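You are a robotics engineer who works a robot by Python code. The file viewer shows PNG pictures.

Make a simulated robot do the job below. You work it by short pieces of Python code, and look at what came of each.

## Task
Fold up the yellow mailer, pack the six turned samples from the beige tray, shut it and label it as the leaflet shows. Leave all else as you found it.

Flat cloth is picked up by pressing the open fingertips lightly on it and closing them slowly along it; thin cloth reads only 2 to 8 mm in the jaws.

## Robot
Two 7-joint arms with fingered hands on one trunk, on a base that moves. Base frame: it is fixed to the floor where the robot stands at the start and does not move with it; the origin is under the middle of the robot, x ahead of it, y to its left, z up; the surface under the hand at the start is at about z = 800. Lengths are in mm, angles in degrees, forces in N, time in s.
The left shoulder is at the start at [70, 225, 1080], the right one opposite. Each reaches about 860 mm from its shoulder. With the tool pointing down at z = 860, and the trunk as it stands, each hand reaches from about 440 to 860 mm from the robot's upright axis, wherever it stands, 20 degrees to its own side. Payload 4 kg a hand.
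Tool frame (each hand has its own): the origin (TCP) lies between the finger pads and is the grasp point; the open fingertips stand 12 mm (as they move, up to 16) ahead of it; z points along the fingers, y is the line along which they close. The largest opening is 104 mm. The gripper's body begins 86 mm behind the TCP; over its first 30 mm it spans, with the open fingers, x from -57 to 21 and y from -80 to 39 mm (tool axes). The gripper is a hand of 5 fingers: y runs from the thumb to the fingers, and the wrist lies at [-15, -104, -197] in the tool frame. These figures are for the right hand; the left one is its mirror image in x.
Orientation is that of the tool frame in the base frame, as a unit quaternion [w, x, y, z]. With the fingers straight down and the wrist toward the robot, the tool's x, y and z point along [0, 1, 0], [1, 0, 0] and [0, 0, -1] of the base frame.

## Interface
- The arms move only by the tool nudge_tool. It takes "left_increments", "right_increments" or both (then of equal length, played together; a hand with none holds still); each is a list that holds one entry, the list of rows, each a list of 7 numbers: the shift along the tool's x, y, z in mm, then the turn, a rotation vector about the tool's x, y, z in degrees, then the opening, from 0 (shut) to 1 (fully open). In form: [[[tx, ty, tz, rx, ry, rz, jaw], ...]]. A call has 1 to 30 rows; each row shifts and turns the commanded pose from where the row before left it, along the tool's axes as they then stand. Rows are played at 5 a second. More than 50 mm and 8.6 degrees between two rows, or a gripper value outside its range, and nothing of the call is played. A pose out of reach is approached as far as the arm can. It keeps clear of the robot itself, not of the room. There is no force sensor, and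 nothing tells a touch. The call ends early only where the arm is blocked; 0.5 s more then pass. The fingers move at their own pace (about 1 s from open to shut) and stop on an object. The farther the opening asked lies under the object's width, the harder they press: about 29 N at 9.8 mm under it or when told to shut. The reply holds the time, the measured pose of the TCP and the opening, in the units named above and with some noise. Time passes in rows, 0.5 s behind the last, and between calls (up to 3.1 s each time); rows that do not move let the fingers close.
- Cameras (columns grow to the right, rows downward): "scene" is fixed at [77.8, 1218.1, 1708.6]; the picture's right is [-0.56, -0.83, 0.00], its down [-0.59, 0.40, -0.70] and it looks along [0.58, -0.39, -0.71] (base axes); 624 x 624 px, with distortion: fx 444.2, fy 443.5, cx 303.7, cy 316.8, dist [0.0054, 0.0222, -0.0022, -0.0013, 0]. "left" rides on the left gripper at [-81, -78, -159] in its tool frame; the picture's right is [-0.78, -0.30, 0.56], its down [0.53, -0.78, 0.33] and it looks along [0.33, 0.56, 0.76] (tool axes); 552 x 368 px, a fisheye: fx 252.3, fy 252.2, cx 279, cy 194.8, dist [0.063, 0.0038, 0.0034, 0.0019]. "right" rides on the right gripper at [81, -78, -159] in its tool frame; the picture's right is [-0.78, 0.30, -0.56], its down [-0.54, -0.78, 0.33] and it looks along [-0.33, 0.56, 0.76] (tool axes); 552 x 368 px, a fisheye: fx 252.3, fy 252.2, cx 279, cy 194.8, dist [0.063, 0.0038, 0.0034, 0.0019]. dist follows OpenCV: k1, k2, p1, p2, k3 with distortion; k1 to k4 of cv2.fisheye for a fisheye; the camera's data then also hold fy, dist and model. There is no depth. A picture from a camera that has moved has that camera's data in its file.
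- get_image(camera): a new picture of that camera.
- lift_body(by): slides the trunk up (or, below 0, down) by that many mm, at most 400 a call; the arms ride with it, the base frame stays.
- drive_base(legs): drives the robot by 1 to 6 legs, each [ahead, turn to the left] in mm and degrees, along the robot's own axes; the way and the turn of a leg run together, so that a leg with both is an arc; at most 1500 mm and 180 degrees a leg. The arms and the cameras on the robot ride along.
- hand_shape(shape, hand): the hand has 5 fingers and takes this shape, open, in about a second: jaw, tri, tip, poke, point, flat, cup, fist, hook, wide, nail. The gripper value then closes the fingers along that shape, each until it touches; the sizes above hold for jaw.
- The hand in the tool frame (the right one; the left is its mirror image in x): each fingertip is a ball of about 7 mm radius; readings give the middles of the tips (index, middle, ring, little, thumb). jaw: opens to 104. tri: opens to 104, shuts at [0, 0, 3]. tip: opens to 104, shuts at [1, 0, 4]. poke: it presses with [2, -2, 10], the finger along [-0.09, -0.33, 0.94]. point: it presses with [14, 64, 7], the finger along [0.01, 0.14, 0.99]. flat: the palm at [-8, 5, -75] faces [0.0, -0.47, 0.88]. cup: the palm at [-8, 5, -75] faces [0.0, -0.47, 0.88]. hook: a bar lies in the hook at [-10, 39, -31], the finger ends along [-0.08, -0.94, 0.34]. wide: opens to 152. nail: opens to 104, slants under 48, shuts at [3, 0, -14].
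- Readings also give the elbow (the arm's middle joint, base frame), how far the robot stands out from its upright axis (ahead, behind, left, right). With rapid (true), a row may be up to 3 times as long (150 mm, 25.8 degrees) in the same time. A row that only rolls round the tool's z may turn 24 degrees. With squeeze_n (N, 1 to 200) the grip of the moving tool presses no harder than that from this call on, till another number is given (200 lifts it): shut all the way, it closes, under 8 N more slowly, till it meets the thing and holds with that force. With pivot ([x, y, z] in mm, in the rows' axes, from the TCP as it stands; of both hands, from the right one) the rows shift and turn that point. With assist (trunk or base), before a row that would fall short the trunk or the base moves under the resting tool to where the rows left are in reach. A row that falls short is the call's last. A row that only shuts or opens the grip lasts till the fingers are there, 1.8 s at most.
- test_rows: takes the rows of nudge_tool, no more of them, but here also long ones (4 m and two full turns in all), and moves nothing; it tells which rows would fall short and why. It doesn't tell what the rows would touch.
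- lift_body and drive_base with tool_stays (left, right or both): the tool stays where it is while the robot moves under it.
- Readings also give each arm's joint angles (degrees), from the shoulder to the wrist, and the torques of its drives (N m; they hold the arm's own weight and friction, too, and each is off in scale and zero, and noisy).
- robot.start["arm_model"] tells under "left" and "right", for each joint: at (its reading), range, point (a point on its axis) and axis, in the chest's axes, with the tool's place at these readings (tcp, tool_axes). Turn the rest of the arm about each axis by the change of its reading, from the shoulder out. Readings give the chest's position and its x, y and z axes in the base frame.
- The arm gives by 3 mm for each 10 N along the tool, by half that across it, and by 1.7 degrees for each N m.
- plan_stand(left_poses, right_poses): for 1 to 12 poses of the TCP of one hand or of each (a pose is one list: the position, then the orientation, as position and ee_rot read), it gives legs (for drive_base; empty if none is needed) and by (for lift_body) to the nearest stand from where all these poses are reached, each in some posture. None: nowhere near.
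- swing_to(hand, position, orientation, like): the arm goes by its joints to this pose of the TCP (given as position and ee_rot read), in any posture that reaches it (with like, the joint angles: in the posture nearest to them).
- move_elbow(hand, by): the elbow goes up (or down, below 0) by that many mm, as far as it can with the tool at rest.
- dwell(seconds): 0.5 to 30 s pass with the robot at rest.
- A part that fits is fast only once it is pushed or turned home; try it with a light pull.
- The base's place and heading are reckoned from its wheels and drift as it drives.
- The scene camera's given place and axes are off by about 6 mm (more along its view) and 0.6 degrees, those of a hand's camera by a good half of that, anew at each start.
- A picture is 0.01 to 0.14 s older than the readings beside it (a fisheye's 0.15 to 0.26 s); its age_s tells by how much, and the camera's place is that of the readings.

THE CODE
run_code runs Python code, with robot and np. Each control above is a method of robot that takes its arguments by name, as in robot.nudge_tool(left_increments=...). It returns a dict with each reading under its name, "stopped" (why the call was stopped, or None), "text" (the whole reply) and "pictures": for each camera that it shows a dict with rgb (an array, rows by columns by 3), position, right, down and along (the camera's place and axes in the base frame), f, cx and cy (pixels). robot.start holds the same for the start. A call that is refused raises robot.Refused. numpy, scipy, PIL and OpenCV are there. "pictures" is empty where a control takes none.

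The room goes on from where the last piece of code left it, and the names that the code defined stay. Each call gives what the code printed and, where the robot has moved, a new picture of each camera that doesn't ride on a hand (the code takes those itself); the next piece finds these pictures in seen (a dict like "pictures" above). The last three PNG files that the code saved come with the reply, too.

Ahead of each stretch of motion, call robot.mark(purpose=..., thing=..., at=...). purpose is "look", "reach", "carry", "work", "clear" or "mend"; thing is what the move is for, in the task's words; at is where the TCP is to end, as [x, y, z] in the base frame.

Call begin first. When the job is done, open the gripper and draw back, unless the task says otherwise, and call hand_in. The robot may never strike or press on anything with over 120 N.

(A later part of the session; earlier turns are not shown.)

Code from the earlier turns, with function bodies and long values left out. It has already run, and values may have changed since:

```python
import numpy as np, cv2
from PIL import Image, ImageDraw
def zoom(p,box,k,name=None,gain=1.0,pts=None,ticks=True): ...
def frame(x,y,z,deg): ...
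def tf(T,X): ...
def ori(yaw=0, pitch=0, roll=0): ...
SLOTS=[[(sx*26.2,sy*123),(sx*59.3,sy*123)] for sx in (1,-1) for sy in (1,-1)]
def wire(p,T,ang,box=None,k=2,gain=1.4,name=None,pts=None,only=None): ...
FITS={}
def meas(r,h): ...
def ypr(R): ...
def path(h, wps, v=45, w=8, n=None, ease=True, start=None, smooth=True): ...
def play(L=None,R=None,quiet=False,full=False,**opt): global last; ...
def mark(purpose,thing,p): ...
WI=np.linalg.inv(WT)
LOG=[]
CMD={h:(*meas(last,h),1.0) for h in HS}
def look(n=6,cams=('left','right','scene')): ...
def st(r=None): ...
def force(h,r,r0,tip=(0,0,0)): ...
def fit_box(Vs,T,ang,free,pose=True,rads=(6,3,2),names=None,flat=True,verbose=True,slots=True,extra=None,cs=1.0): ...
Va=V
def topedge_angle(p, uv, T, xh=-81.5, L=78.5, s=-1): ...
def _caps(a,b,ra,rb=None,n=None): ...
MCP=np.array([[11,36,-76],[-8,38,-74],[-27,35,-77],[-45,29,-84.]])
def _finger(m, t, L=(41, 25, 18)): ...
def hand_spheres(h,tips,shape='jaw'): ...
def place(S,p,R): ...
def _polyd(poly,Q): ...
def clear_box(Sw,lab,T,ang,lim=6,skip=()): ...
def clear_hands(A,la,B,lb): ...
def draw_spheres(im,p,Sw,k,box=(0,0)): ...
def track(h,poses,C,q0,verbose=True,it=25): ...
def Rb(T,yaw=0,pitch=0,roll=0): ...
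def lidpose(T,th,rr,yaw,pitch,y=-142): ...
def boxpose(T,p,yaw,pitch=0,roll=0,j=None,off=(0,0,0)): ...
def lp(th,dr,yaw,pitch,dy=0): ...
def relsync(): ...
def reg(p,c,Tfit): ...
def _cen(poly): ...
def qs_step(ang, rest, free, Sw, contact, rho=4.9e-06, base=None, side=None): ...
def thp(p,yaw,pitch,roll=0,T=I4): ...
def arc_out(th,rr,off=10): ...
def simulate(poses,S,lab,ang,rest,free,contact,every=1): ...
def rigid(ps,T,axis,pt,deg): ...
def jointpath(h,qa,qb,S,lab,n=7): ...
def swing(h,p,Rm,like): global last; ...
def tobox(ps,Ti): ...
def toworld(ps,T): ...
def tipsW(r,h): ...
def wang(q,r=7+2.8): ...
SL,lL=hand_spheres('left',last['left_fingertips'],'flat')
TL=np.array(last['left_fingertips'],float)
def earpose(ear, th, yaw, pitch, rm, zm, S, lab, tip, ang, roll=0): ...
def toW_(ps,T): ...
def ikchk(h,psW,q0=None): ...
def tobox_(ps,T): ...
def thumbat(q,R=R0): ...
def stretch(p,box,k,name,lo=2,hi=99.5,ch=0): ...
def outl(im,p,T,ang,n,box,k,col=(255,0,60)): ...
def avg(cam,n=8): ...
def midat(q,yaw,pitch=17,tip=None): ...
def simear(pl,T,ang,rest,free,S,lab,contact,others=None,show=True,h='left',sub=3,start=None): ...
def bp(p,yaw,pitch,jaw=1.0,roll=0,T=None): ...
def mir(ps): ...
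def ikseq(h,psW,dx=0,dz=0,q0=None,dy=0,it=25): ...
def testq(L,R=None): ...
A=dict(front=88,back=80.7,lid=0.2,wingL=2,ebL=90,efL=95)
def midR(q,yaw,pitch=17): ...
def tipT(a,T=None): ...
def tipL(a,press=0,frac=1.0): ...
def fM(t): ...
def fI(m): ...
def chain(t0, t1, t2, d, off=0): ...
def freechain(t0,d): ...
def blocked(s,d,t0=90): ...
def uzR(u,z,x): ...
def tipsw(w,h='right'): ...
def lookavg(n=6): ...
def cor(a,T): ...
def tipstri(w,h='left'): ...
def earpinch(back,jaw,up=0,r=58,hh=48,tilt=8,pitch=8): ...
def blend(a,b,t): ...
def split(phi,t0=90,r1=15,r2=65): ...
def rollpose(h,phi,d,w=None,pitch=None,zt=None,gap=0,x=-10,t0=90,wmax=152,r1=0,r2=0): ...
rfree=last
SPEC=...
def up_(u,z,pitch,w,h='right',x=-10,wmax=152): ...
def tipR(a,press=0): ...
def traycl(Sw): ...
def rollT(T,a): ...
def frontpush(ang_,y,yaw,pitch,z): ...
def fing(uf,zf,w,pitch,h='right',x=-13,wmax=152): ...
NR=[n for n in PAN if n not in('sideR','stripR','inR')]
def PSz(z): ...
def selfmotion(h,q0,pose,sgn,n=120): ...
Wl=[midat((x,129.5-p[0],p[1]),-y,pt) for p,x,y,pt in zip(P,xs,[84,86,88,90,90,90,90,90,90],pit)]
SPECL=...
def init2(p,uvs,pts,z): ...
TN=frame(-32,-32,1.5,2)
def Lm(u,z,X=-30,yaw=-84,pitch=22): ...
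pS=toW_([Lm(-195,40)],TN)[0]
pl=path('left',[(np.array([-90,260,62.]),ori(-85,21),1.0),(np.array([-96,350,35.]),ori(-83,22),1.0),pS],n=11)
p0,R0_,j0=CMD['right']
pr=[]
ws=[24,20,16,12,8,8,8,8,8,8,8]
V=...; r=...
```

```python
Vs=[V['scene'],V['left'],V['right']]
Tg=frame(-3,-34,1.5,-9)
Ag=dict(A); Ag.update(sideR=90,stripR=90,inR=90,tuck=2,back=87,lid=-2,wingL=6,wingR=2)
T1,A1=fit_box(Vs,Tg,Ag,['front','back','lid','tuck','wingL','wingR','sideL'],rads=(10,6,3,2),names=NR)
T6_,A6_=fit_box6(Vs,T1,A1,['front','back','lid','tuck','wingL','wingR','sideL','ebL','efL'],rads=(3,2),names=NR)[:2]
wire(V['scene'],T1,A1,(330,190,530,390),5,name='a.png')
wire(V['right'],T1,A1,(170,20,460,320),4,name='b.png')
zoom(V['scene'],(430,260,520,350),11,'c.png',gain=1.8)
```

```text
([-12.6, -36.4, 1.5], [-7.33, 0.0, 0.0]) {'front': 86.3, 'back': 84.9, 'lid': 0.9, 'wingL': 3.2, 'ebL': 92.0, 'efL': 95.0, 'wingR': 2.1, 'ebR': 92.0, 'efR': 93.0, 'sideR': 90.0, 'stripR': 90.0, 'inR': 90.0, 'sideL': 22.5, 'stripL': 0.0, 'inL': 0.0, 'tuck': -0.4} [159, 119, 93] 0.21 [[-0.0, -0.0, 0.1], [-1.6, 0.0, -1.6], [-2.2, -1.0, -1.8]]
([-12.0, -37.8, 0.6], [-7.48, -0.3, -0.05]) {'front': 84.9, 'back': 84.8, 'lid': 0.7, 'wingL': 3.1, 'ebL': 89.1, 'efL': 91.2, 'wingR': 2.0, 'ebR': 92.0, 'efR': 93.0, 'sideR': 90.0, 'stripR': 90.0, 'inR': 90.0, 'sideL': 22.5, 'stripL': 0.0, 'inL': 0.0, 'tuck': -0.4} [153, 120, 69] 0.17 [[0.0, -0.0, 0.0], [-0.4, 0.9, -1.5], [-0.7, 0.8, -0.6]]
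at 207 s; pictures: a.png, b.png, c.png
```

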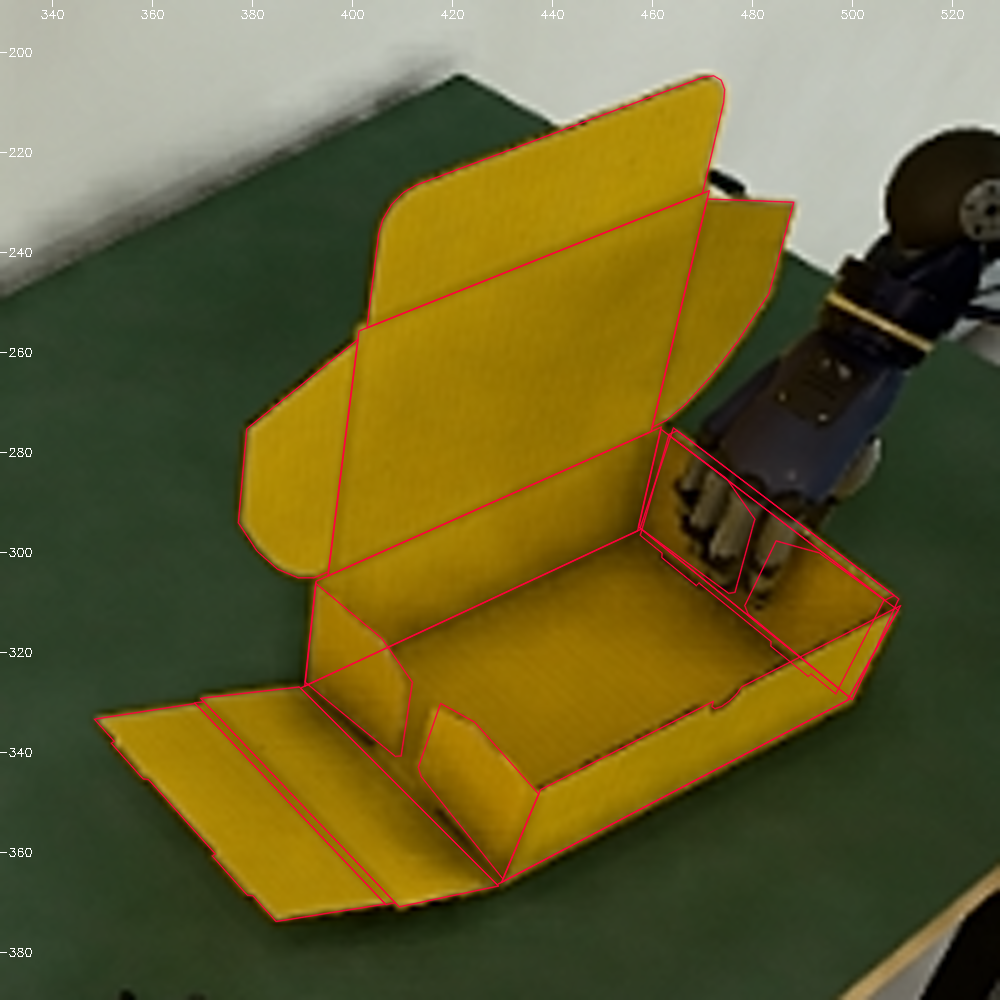

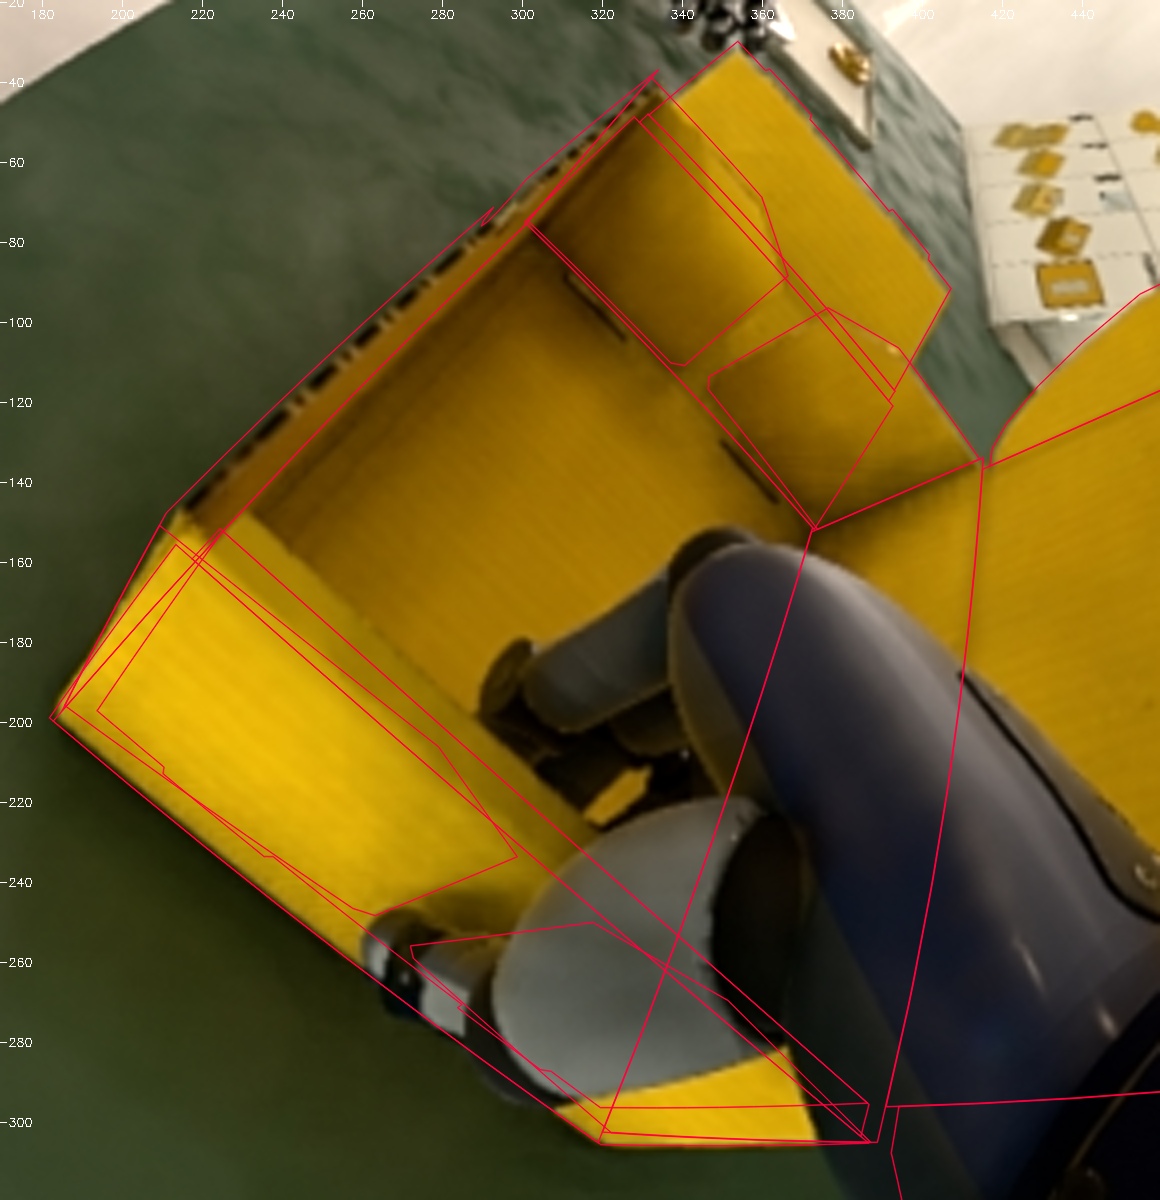

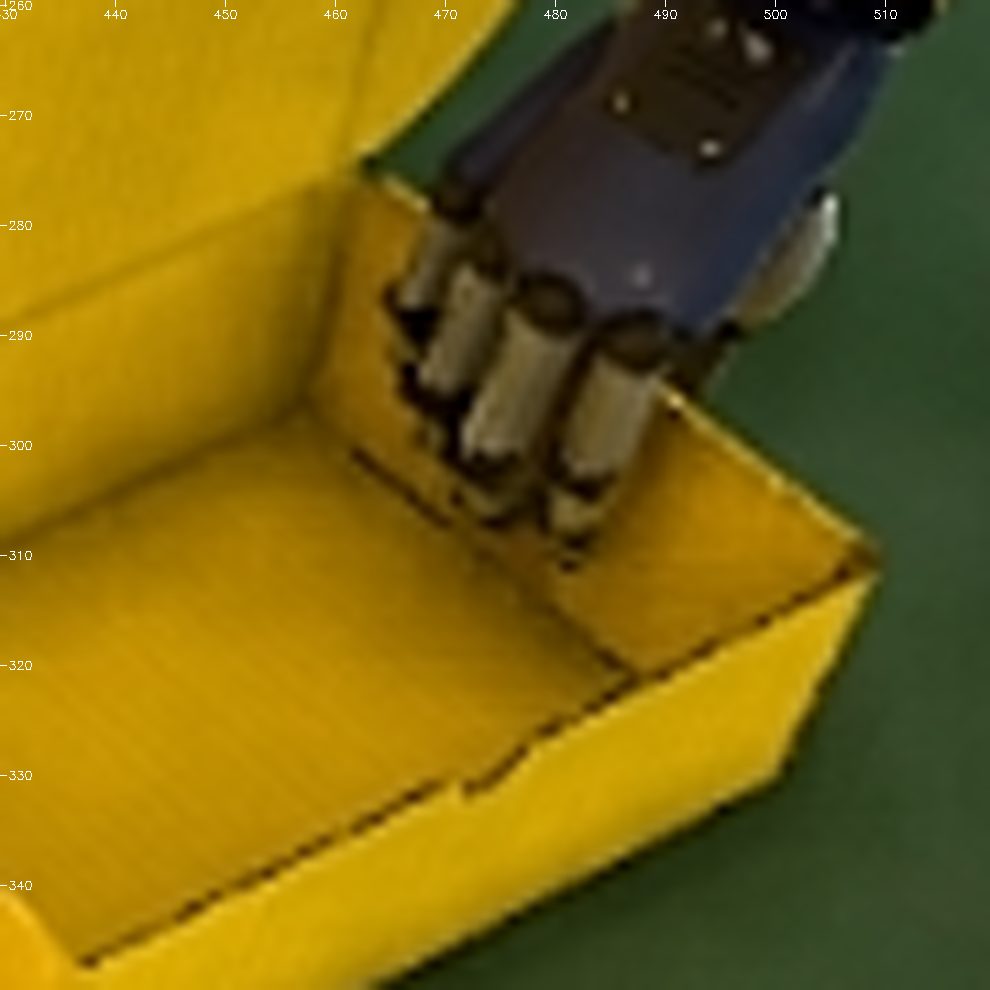

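```python
TB=frame(-12.3,-37.1,1.5,-7.4); A=dict(A1); A.update(front=85.6,back=85,ebL=90,efL=92)
hp=up_(15,4,-3,98)
print(hp[0],ypr(hp[1]),hp[2]*152)
hp=(hp[0],ori(89,-3),hp[2])
p0,R0_,j0=CMD['right']
pr=[(p0+np.array([0,1,0.]),ori(92,-1),30/152),(p0+np.array([0,3,-1.]),ori(91.5,-1.5),56/152),(p0+np.array([0,6,-4.]),ori(91,-2),80/152)]
pr+=path('right',[hp],n=6,start=pr[-1]); pr=[(p,R,j if i<3 else 98/152) for i,(p,R,j) in enumerate(pr)]
wl=toW_([Lm(-168,34,X=-42,yaw=-80),Lm(-128,37,X=-32,yaw=-83)],TB)
pl=path('left',wl,n=9)
full=toW_(Wl,TB)+toW_([rollpose('left',**sp)[0] for sp in [dict(phi=133,d=48,w=152,pitch=25)]+SPECL[:3]+SPEC],TB)
print(ikseq('left',pl+full))
for p,R,j in pl: print(clear_box(place(SL,p,R),lL,TB,A,lim=15))
print([np.round(p) for p,R,j in pr])
print(testq(pl,pr))
```

```text
[ -37.  -149.4    5.5] [82.6 -3.   0. ] 98.0
(array([60, 59, 82, 44, 43, 26, 79]), np.float64(0.0), array([ 61,  40, -65,  99,  94, -72, -46]), array([-175.,  416.,  202.]))
{}
{}
{}
{}
{}
{}
{'middle-inL': 15}
{'ring-inL': 12, 'middle-inL': 9, 'index-inL': 14}
{'little-inL': 14, 'ring-inL': 9, 'middle-inL': 5, 'index-inL': 11}
[array([ -37., -157.,   38.]), array([ -37., -155.,   37.]), array([ -37., -152.,   34.]), array([ -37., -152.,   32.]), array([ -37., -151.,   27.]), array([ -37., -151.,   20.]), array([ -37., -150.,   13.]), array([ -37., -150.,    8.]), array([ -37., -149.,    6.])]
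OK
True
at 207 s; pictures: scene
```

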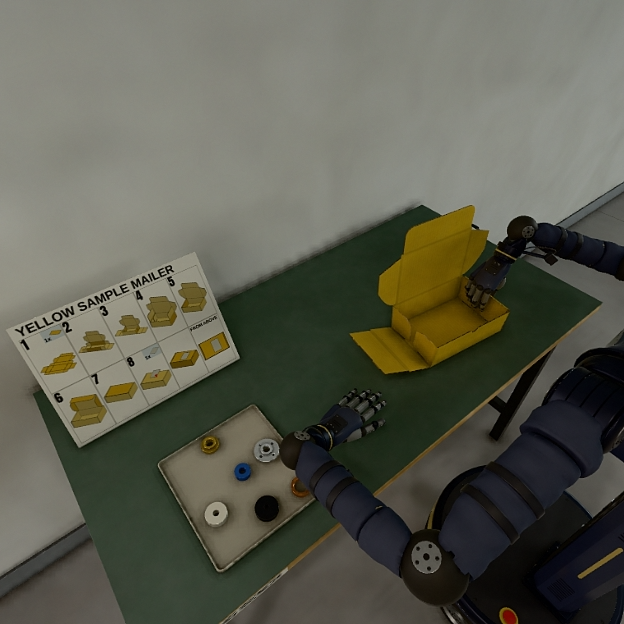

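```python
mark('reach','left side flap of the yellow mailer',pl[-1][0])
r=play(pl,pr)
V=look(6); Vs=[V['scene'],V['left'],V['right']]
print(force('right',r,rfree))
T1,A1=fit_box(Vs,TB,A,['front','back','lid','tuck','wingL','wingR','sideL'],rads=(6,3,2),names=NR)
wire(V['scene'],T1,A1,(330,190,530,390),5,name='a.png')
zoom(V['scene'],(430,260,520,350),11,'c.png',gain=1.8)
wire(V['right'],T1,A1,(170,20,460,320),4,name='b.png')
```

```text
t=210.2 stopped=None
 l p=[-21.8 313.4 -17.4] dev=[-0.   0.2  2.1] ypr=[-90.3  22.    0. ] dang=0.1 w=0.1 el=[-316.  490.  153.] q=[ 23.  56. -24.  78. 118. -85. -91.]
 r p=[ -36.2 -148.6   15.7] dev=[ 0.7  0.8 10.2] ypr=[89.3 -0.9 -0.8] dang=2.2 w=94.9 el=[-250. -448.  149.] q=[ 42.  44. -46. 107.  84. -78. -44.]
[-2.6 -2.3 18.7]
([-12.5, -37.4, 1.5], [-7.3, 0.0, 0.0]) {'front': 86.9, 'back': 85.0, 'lid': 0.7, 'wingL': 3.3, 'ebL': 90.0, 'efL': 92.0, 'wingR': 2.7, 'ebR': 92.0, 'efR': 93.0, 'sideR': 90.0, 'stripR': 90.0, 'inR': 90.0, 'sideL': 22.3, 'stripL': 0.0, 'inL': 0.0, 'tuck': 0.1} [149, 95, 83] 0.18 [[-0.0, -0.0, 0.1], [-1.5, -0.9, -1.1], [-1.5, -0.7, -0.1]]
at 210 s; pictures: scene, a.png, c.png, b.png
```

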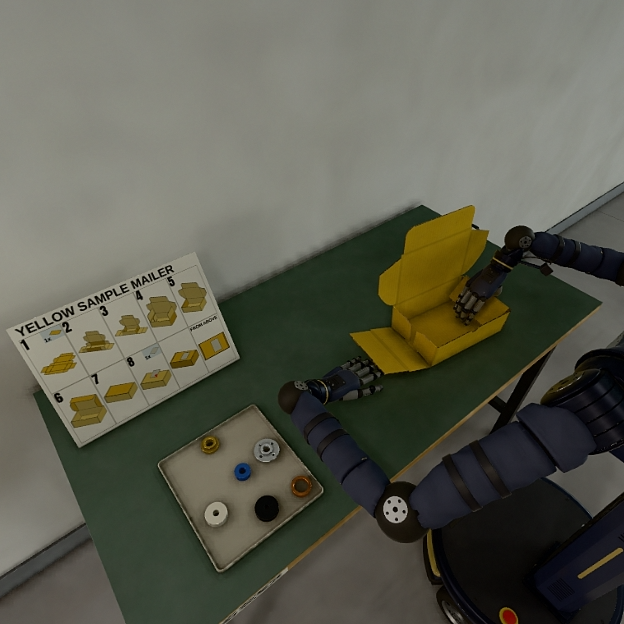

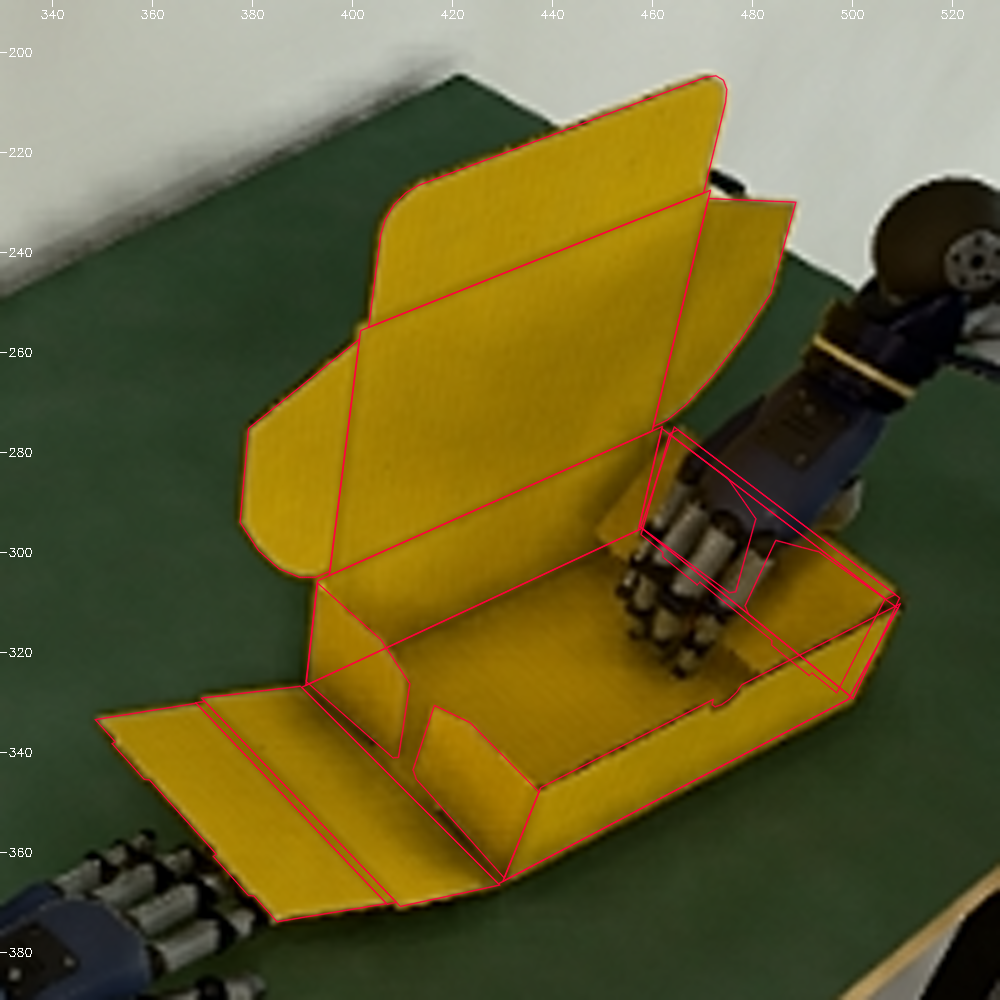

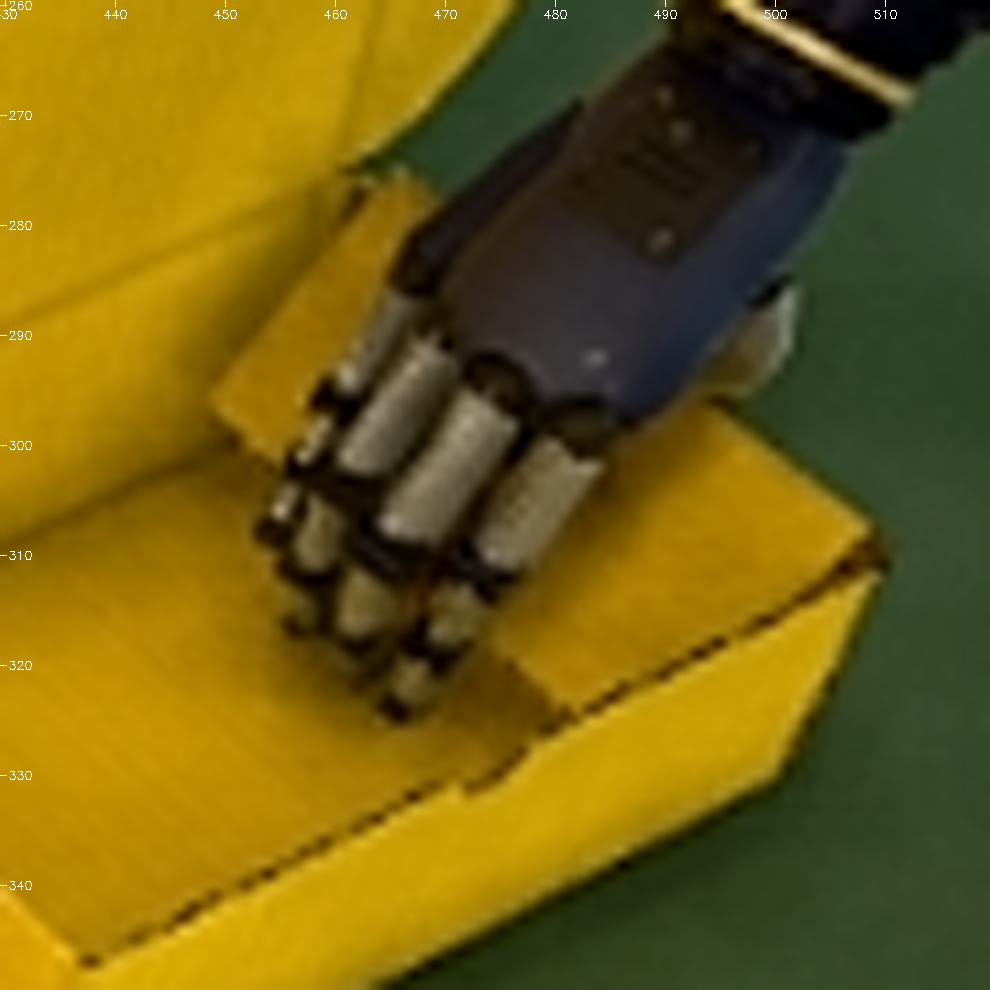

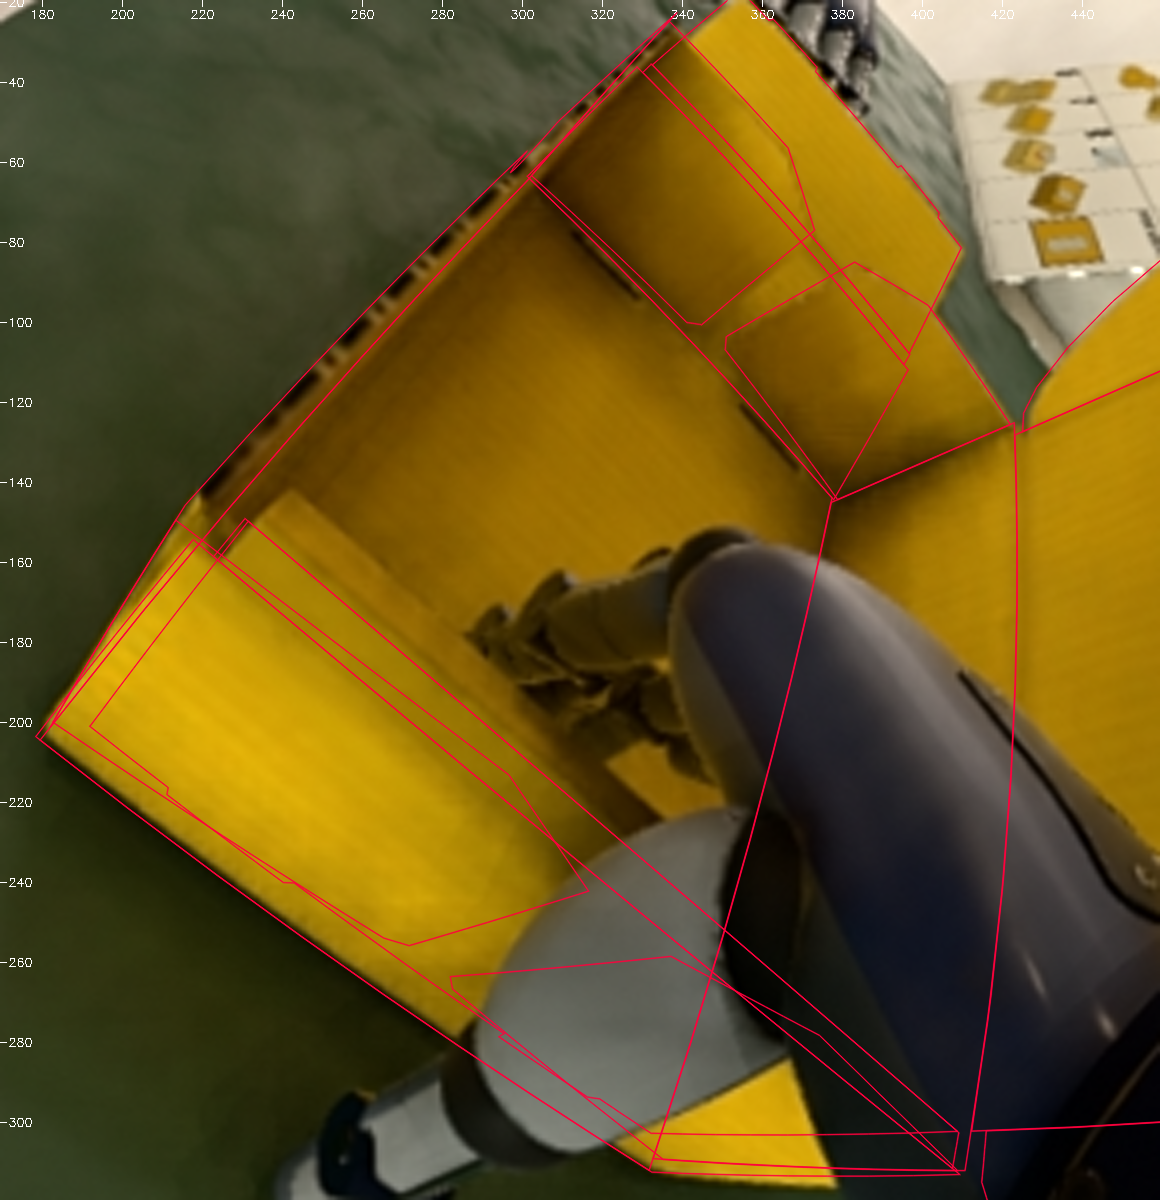

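```python
V=look(12)
zoom(V['right'],(195,125,295,205),11,'a.png',gain=1.6)
Ax=dict(A1); Ax.update(sideR=88,stripR=65,inR=85)
wire(V['right'],T1,Ax,(195,125,295,205),11,name='b.png',only=['sideR','stripR','inR','front'])
wire(V['scene'],T1,Ax,(430,260,520,350),11,name='c.png',only=['sideR','stripR','inR','front'])
print([k for k in LOG[82]['pictures']])
```

```text
[]
at 210 s; pictures: a.png, b.png, c.png
```

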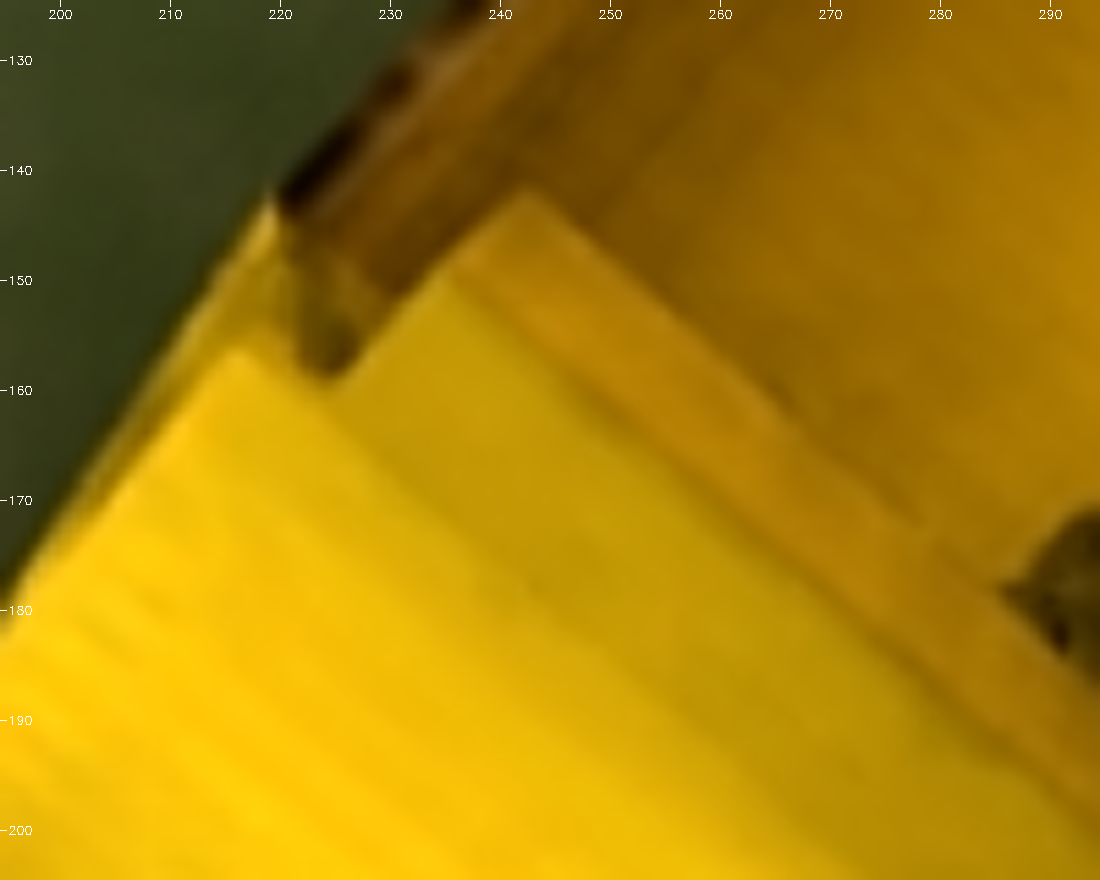

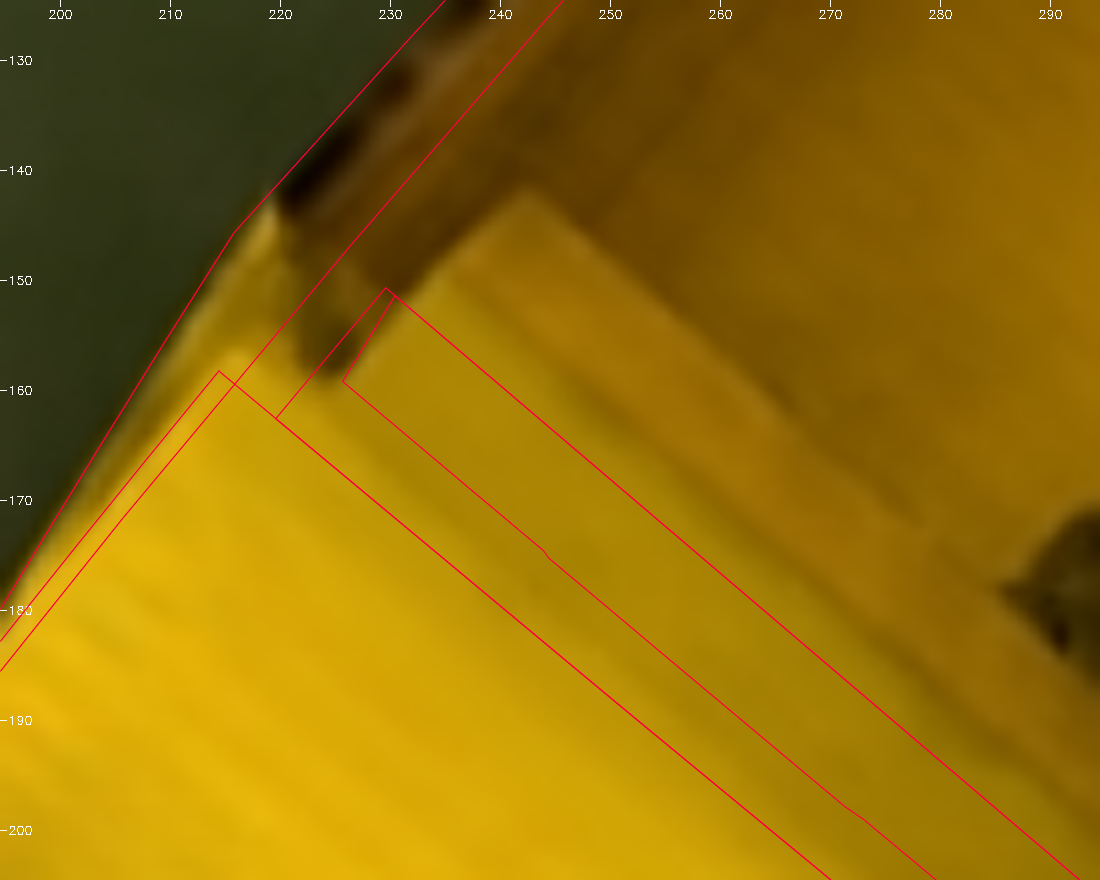

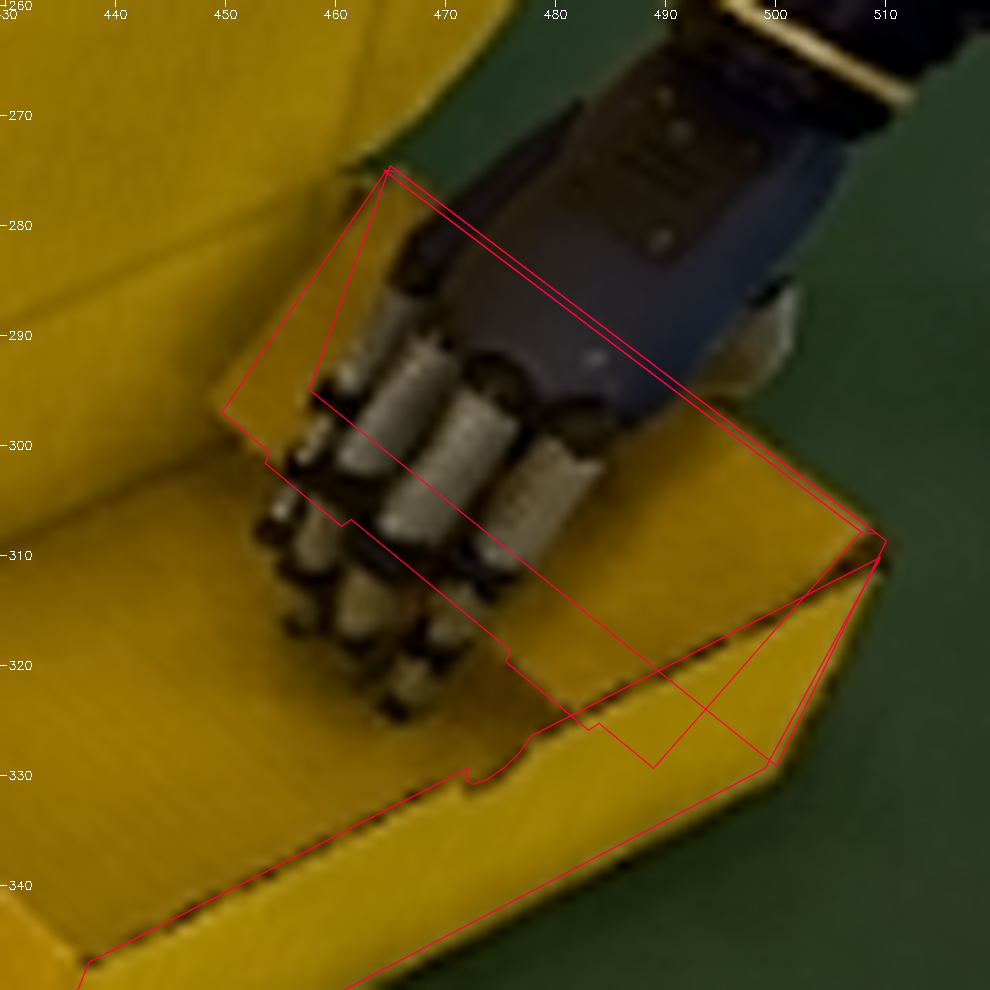

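```python
found=[]
def walk(o,name,d=0):
    if isinstance(o,dict):
        if 'rgb' in o and 'position' in o: found.append((name,o)); return
        if d<2:
            for k,v in list(o.items()): walk(v,f'{name}[{k!r}]',d+1)
    elif isinstance(o,(list,tuple)) and d<2 and len(o)<100:
        for i,v in enumerate(o): walk(v,f'{name}[{i}]',d+1)
for k,v in list(globals().items()):
    if k in ('found','LOG'): continue
    walk(v,k)
uniq={}
for n_,o in found:
    if id(o['rgb']) not in uniq: uniq[id(o['rgb'])]=(n_,o)
hand=[(n_,o) for n_,o in uniq.values() if o['rgb'].shape[0]==368]
print(len(hand),[n_ for n_,o in hand])
cols=4; rows=(len(hand)+cols-1)//cols
sheet=Image.new('RGB',(cols*368,rows*245))
for i,(n_,o) in enumerate(hand):
    t_=Image.fromarray(np.clip(o['rgb'],0,255).astype(np.uint8)).resize((368,245)); ImageDraw.Draw(t_).text((3,3),n_,fill=(255,0,0)); sheet.paste(t_,((i%cols)*368,(i//cols)*245))
sheet.save('a.png')
```

```text
14 ['L0', 'L1', 'R1', "FITS['R0'][0]", "FITS['left2'][0]", "FITS['right2'][0]", "V['left']", "V['right']", "Va['left']", "Va['right']", "VV['left']", "VV['right']", 'Vs[1]', 'Vs[2]']
at 210 s; pictures: a.png
```

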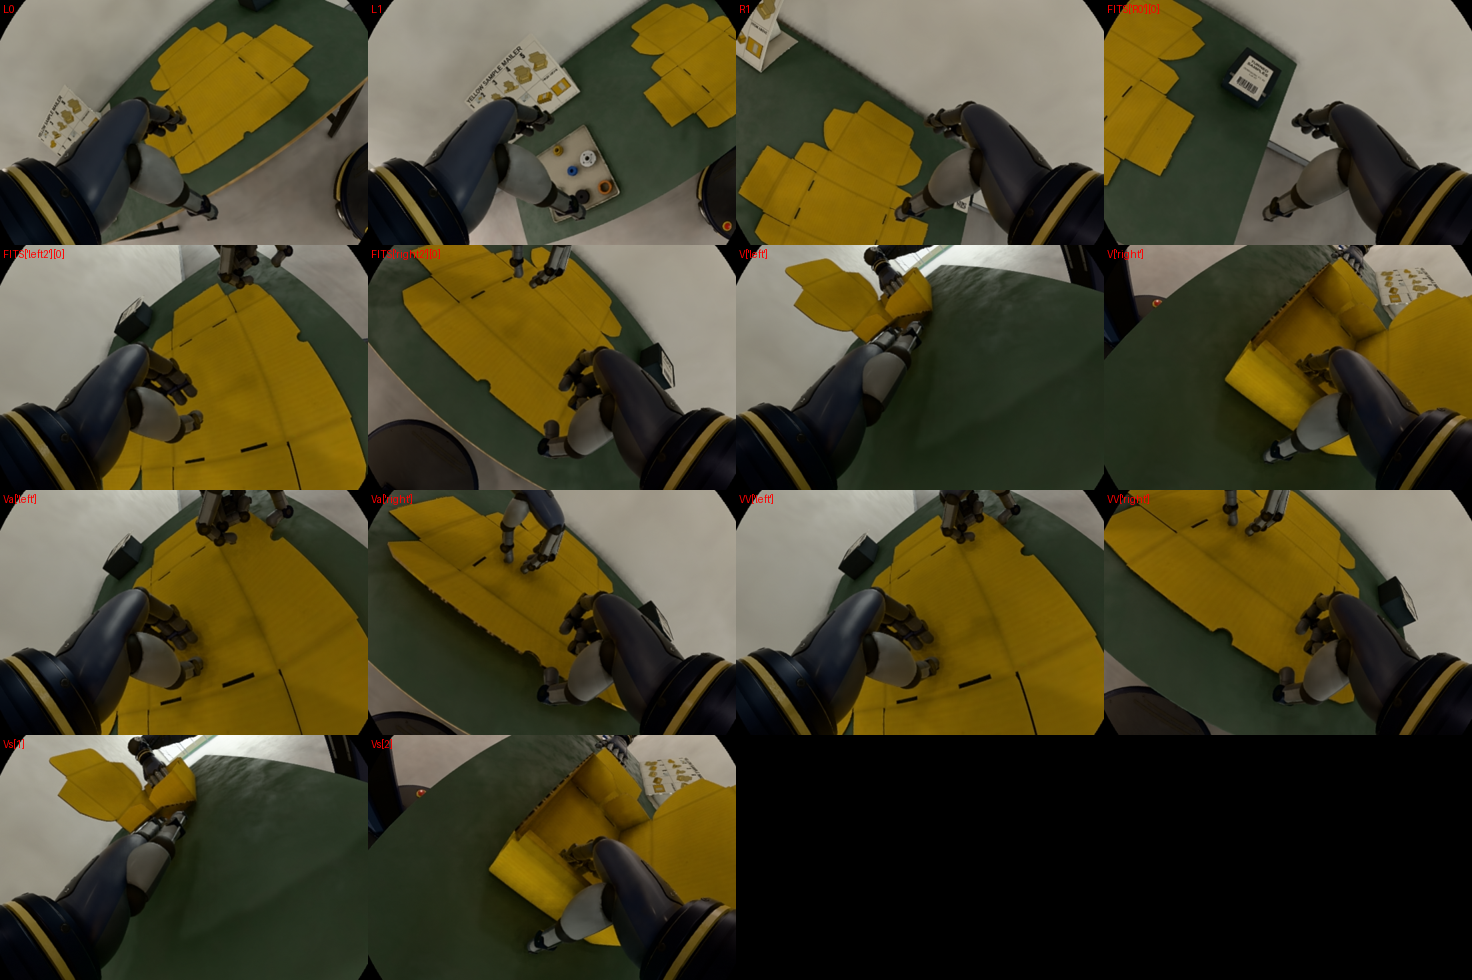

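```python
zoom(Va['left'],(310,255,460,345),8,'a.png',gain=2.2)
zoom(FITS['left2'][0],(340,280,470,350),9,'b.png',gain=2.2)
zoom(V['left'],(200,40,320,150),9,'c.png',gain=1.8)
print(SLOTS)
```

```text
[[(26.2, 123), (59.3, 123)], [(26.2, -123), (59.3, -123)], [(-26.2, 123), (-59.3, 123)], [(-26.2, -123), (-59.3, -123)]]
at 210 s; pictures: a.png, b.png, c.png
```

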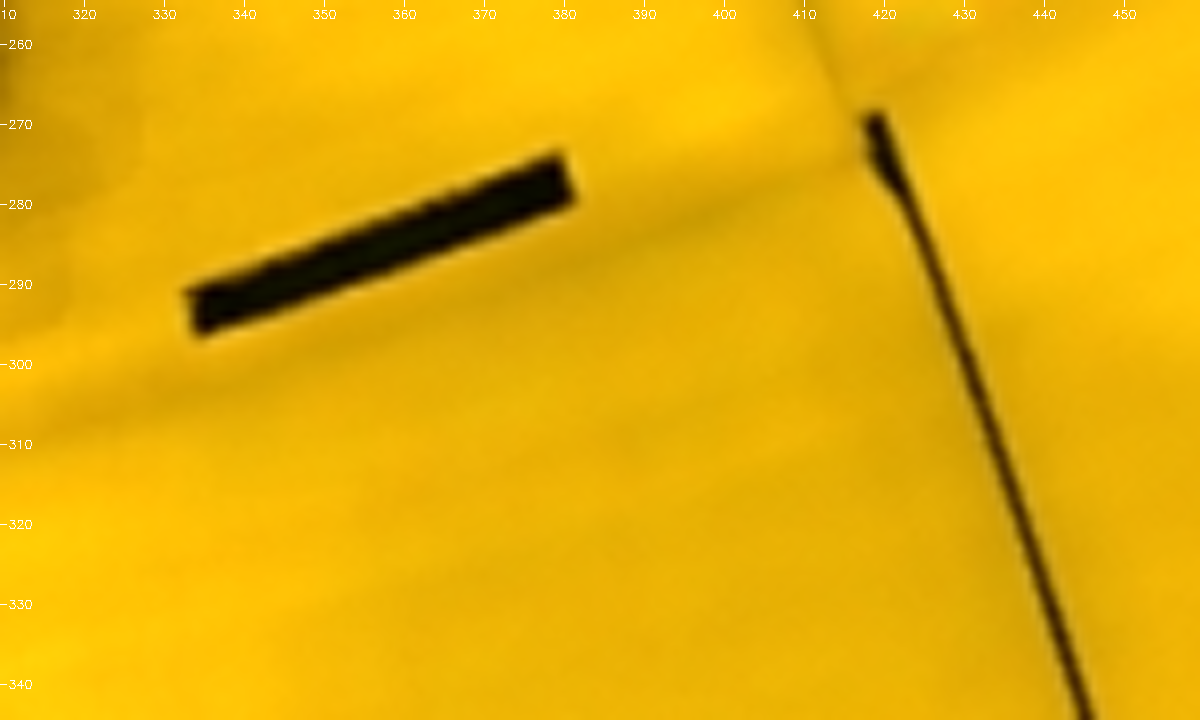

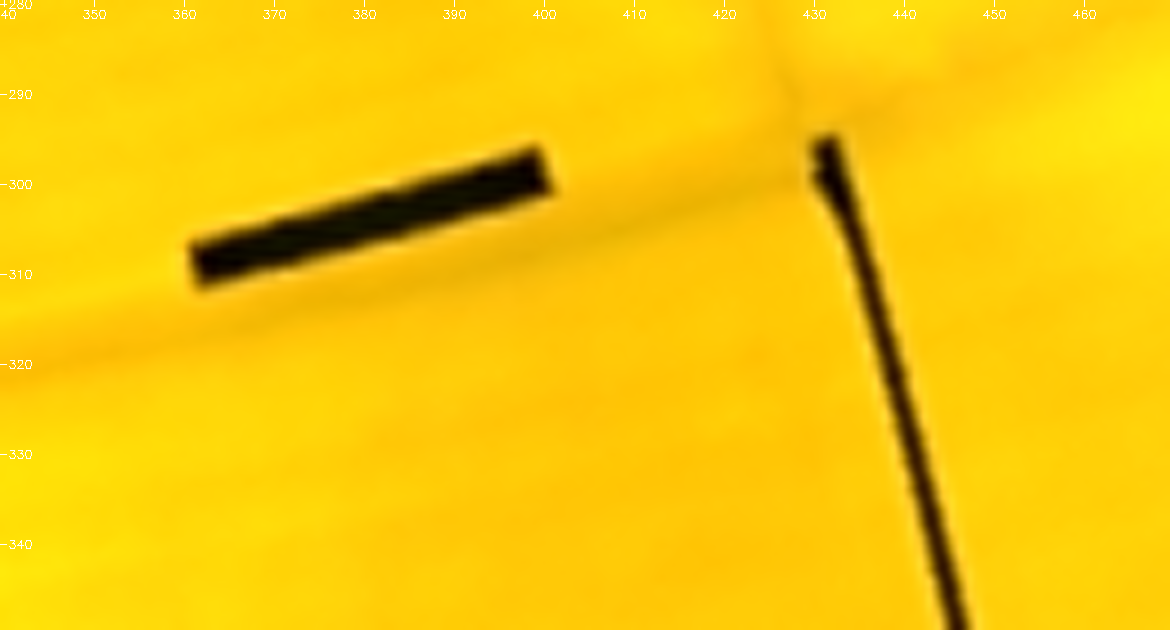

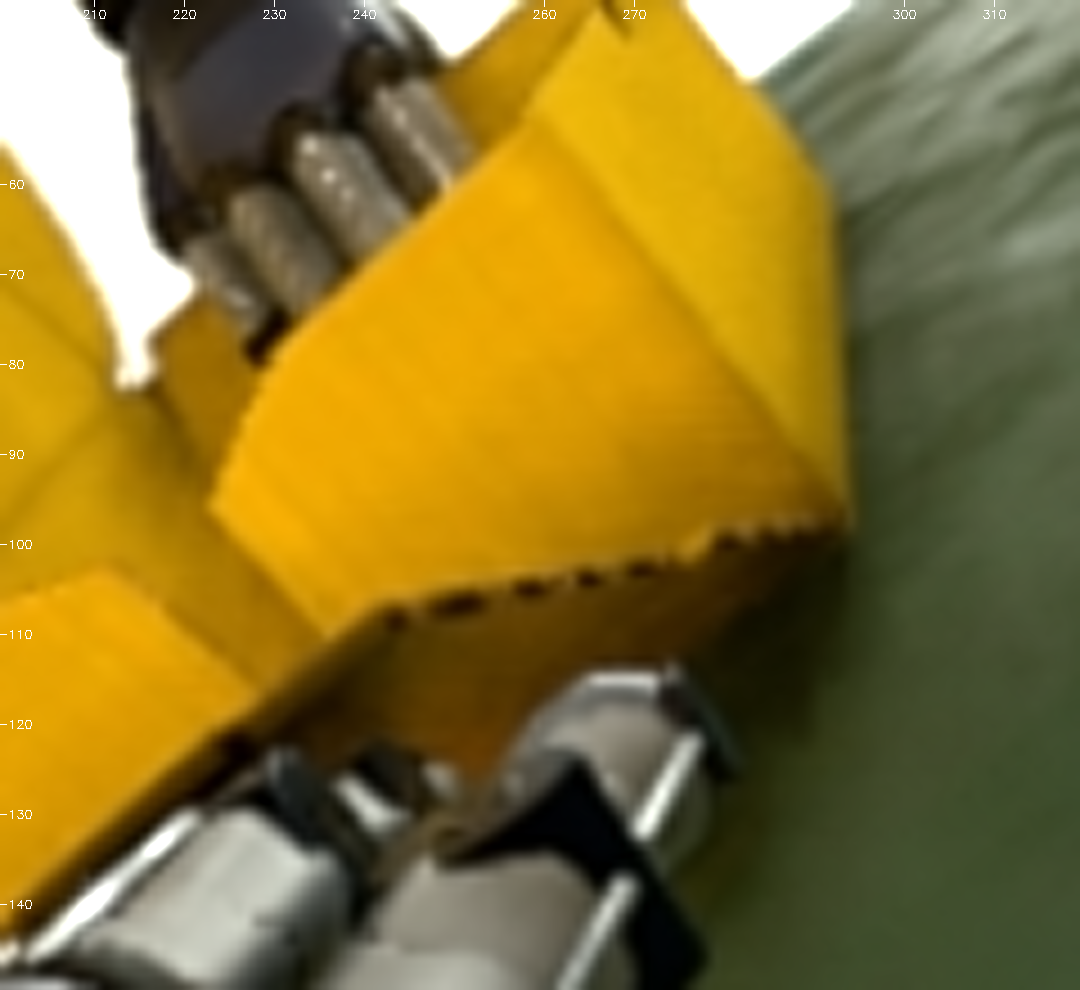

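```python
for i in list(range(70,len(LOG))):
    e=LOG[i]; p,R=meas(e,'right')[:2]
    print(i,round(e['clock']),'w',e['right_gripper_width'],p,np.round(ypr(R),1),[t[1:] for t in e['right_fingertips']], force('right',e,rfree))
print(LOG[60]['left_fingertips'],LOG[68]['left_fingertips'],LOG[73]['left_fingertips'])
for i in (80,81,82,83): print(i,meas(LOG[i],'left')[0],LOG[i]['left_fingertips'],LOG[i]['left_joint torques'])
print(MCP)
```

```text
70 165 w 52.9 [ -55.4 -148.1   69.8] [95.2 26.7  0.1] [[36.0, 3.6], [36.2, 4.2], [35.6, 0.4], [32.9, -11.8], [-30.6, 3.6]] [0. 0. 0.]
71 167 w 33.0 [ -56.5 -150.6   38.7] [95.6  1.   0.1] [[26.6, 4.3], [26.2, 3.9], [23.9, -0.1], [25.1, -11.8], [-18.4, 2.8]] [-1.3 -0.1  2.5]
72 169 w 16.7 [ -55.  -158.6   31.3] [95.7 -2.2 -0. ] [[14.1, 2.6], [15.5, 3.5], [17.1, 0.3], [15.5, -12.0], [-6.0, 0.1]] [-1.5 -2.5  2.6]
73 172 w 12.6 [ -54.9 -157.    31.4] [95.9 -1.9 -0.2] [[12.6, 3.5], [12.8, 1.7], [13.0, -1.4], [12.8, -12.5], [-4.9, 0.5]] [-0.8 -2.3 11. ]
74 177 w 12.1 [ -45.5 -157.1   51.3] [95.7 -2.2 13.8] [[14.3, 3.0], [13.2, 2.1], [11.3, -0.8], [10.8, -13.4], [-4.9, 1.0]] [-1.2 -0.6 -0.4]
75 180 w 11.4 [ -54.6 -157.9   30.2] [95.4 -1.7 -0.6] [[12.3, 3.4], [11.4, 1.8], [10.2, -2.2], [10.8, -13.4], [-5.8, 1.7]] [-0.3 -2.  12.5]
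76 182 w 96.5 [ -51.  -141.3   14.5] [89.2 -1.1 -0.8] [[55.4, 4.1], [56.4, 2.6], [56.5, 1.0], [55.1, -18.8], [-56.4, 2.2]] [-0.8 -1.6 17.6]
77 187 w 96.3 [ -52.2 -141.9   15.9] [89.2 -0.7 -0.7] [[56.1, 3.4], [56.5, 3.6], [56.5, 1.0], [55.1, -18.8], [-56.4, 2.2]] [-1.2 -3.8 18.8]
78 191 w 38.6 [ -52.3 -155.3   31.8] [89.4  2.9  0.3] [[27.0, 4.3], [26.6, 4.4], [28.2, -0.5], [24.8, -12.8], [-22.8, 1.6]] [-1.7 -1.1  0.2]
79 192 w 64.6 [ -52.4 -134.1   49.9] [89.6  3.2  0. ] [[39.3, 4.4], [38.2, 4.5], [38.6, -0.3], [41.1, -12.2], [-40.4, 2.9]] [-2.  -1.8  1.5]
80 195 w 16.9 [ -52.6 -158.3   38.2] [87.   1.8 -0.1] [[13.9, 3.3], [14.0, 1.4], [13.0, -0.1], [14.1, -12.8], [-3.2, -0.7]] [-0.9  2.  11. ]
81 198 w 15.7 [ -50.  -158.5   38.7] [86.9  1.7 -0.2] [[13.2, 2.6], [12.0, 2.6], [11.4, -0.9], [12.8, -11.3], [-4.6, -0.2]] [ 1.7  1.9 11.7]
82 199 w 25.5 [ -52.7 -156.4   39.1] [87.   1.1 -0. ] [[20.5, 3.9], [19.5, 3.2], [19.0, 0.3], [22.2, -11.6], [-14.4, 0.8]] [-1.7 -0.9  2.2]
83 202 w 27.0 [ -52.2 -155.9   38.1] [87.1  1.4  0.2] [[20.7, 4.1], [20.9, 4.4], [22.3, 0.7], [24.5, -11.4], [-21.6, 3.0]] [-1.6 -0.9  1.5]
84 205 w 27.5 [ -52.5 -155.9   38. ] [87.1  1.4  0.2] [[20.7, 4.1], [20.9, 4.4], [22.3, 0.7], [24.5, -11.4], [-21.6, 3.0]] [-1.6 -1.   1.3]
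85 207 w 7.7 [ -37.  -158.7   38.5] [91.8 -1.1  0.1] [[11.3, 4.0], [9.4, 1.7], [7.0, -0.2], [8.4, -12.1], [-9.7, 1.8]] [-1.4 -0.4  1.3]
86 210 w 94.9 [ -36.2 -148.6   15.7] [89.3 -0.9 -0.8] [[55.7, 3.2], [54.5, 4.7], [55.0, -0.4], [55.0, -18.2], [-57.0, 2.9]] [-2.6 -2.3 18.7]
[[-9.4, 3.9, 4.4], [11.4, 5.1, 3.4], [23.4, -6.6, -63.5], [36.3, -7.1, -68.1], [0.1, -7.8, 2.8]] [[-8.8, 27.5, 4.4], [8.5, 28.5, 3.9], [24.6, -7.3, -54.6], [35.9, -8.1, -61.1], [-0.1, -30.2, 3.1]] [[-9.8, 49.3, 4.8], [9.2, 48.0, 4.4], [26.0, -6.8, -55.8], [36.0, -8.1, -62.6], [-0.3, -49.2, 3.2]]
80 [-195.3  -27.7   -6.3] [[-10.9, 93.0, -20.8], [10.1, 107.2, -19.6], [32.2, 96.2, -23.9], [55.2, 76.5, -38.2], [-40.6, 57.5, -47.4]] [13.23, 0.22, 4.75, 3.85, -0.54, 0.25, 0.1]
81 [-143.8  -63.7   25.5] [[-13.3, 95.5, -23.6], [11.1, 112.2, -29.2], [32.2, 96.2, -23.9], [55.2, 76.5, -38.2], [-40.6, 57.5, -47.4]] [12.87, 0.24, 1.74, 0.54, 0.64, 0.03, 0.17]
82 [-142.5  -65.5   26.7] [[-12.5, 98.4, -27.1], [8.7, 109.6, -22.8], [32.2, 96.2, -23.9], [55.2, 76.5, -38.2], [-40.6, 57.5, -47.4]] [10.03, 0.34, -0.51, 1.8, 1.05, -0.97, 0.06]
83 [-82.9 163.   66.2] [[-12.1, 96.8, -24.3], [11.1, 105.4, -19.8], [32.2, 96.2, -23.9], [55.2, 76.5, -38.2], [-40.6, 57.5, -47.4]] [11.08, -0.29, 6.24, 1.99, 0.58, 0.3, 0.12]
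[[ 10.  31. -78.]
 [ -8.  33. -76.]
 [-26.  30. -79.]
 [-43.  25. -85.]]
at 210 s; pictures: none, as the robot has not moved
```

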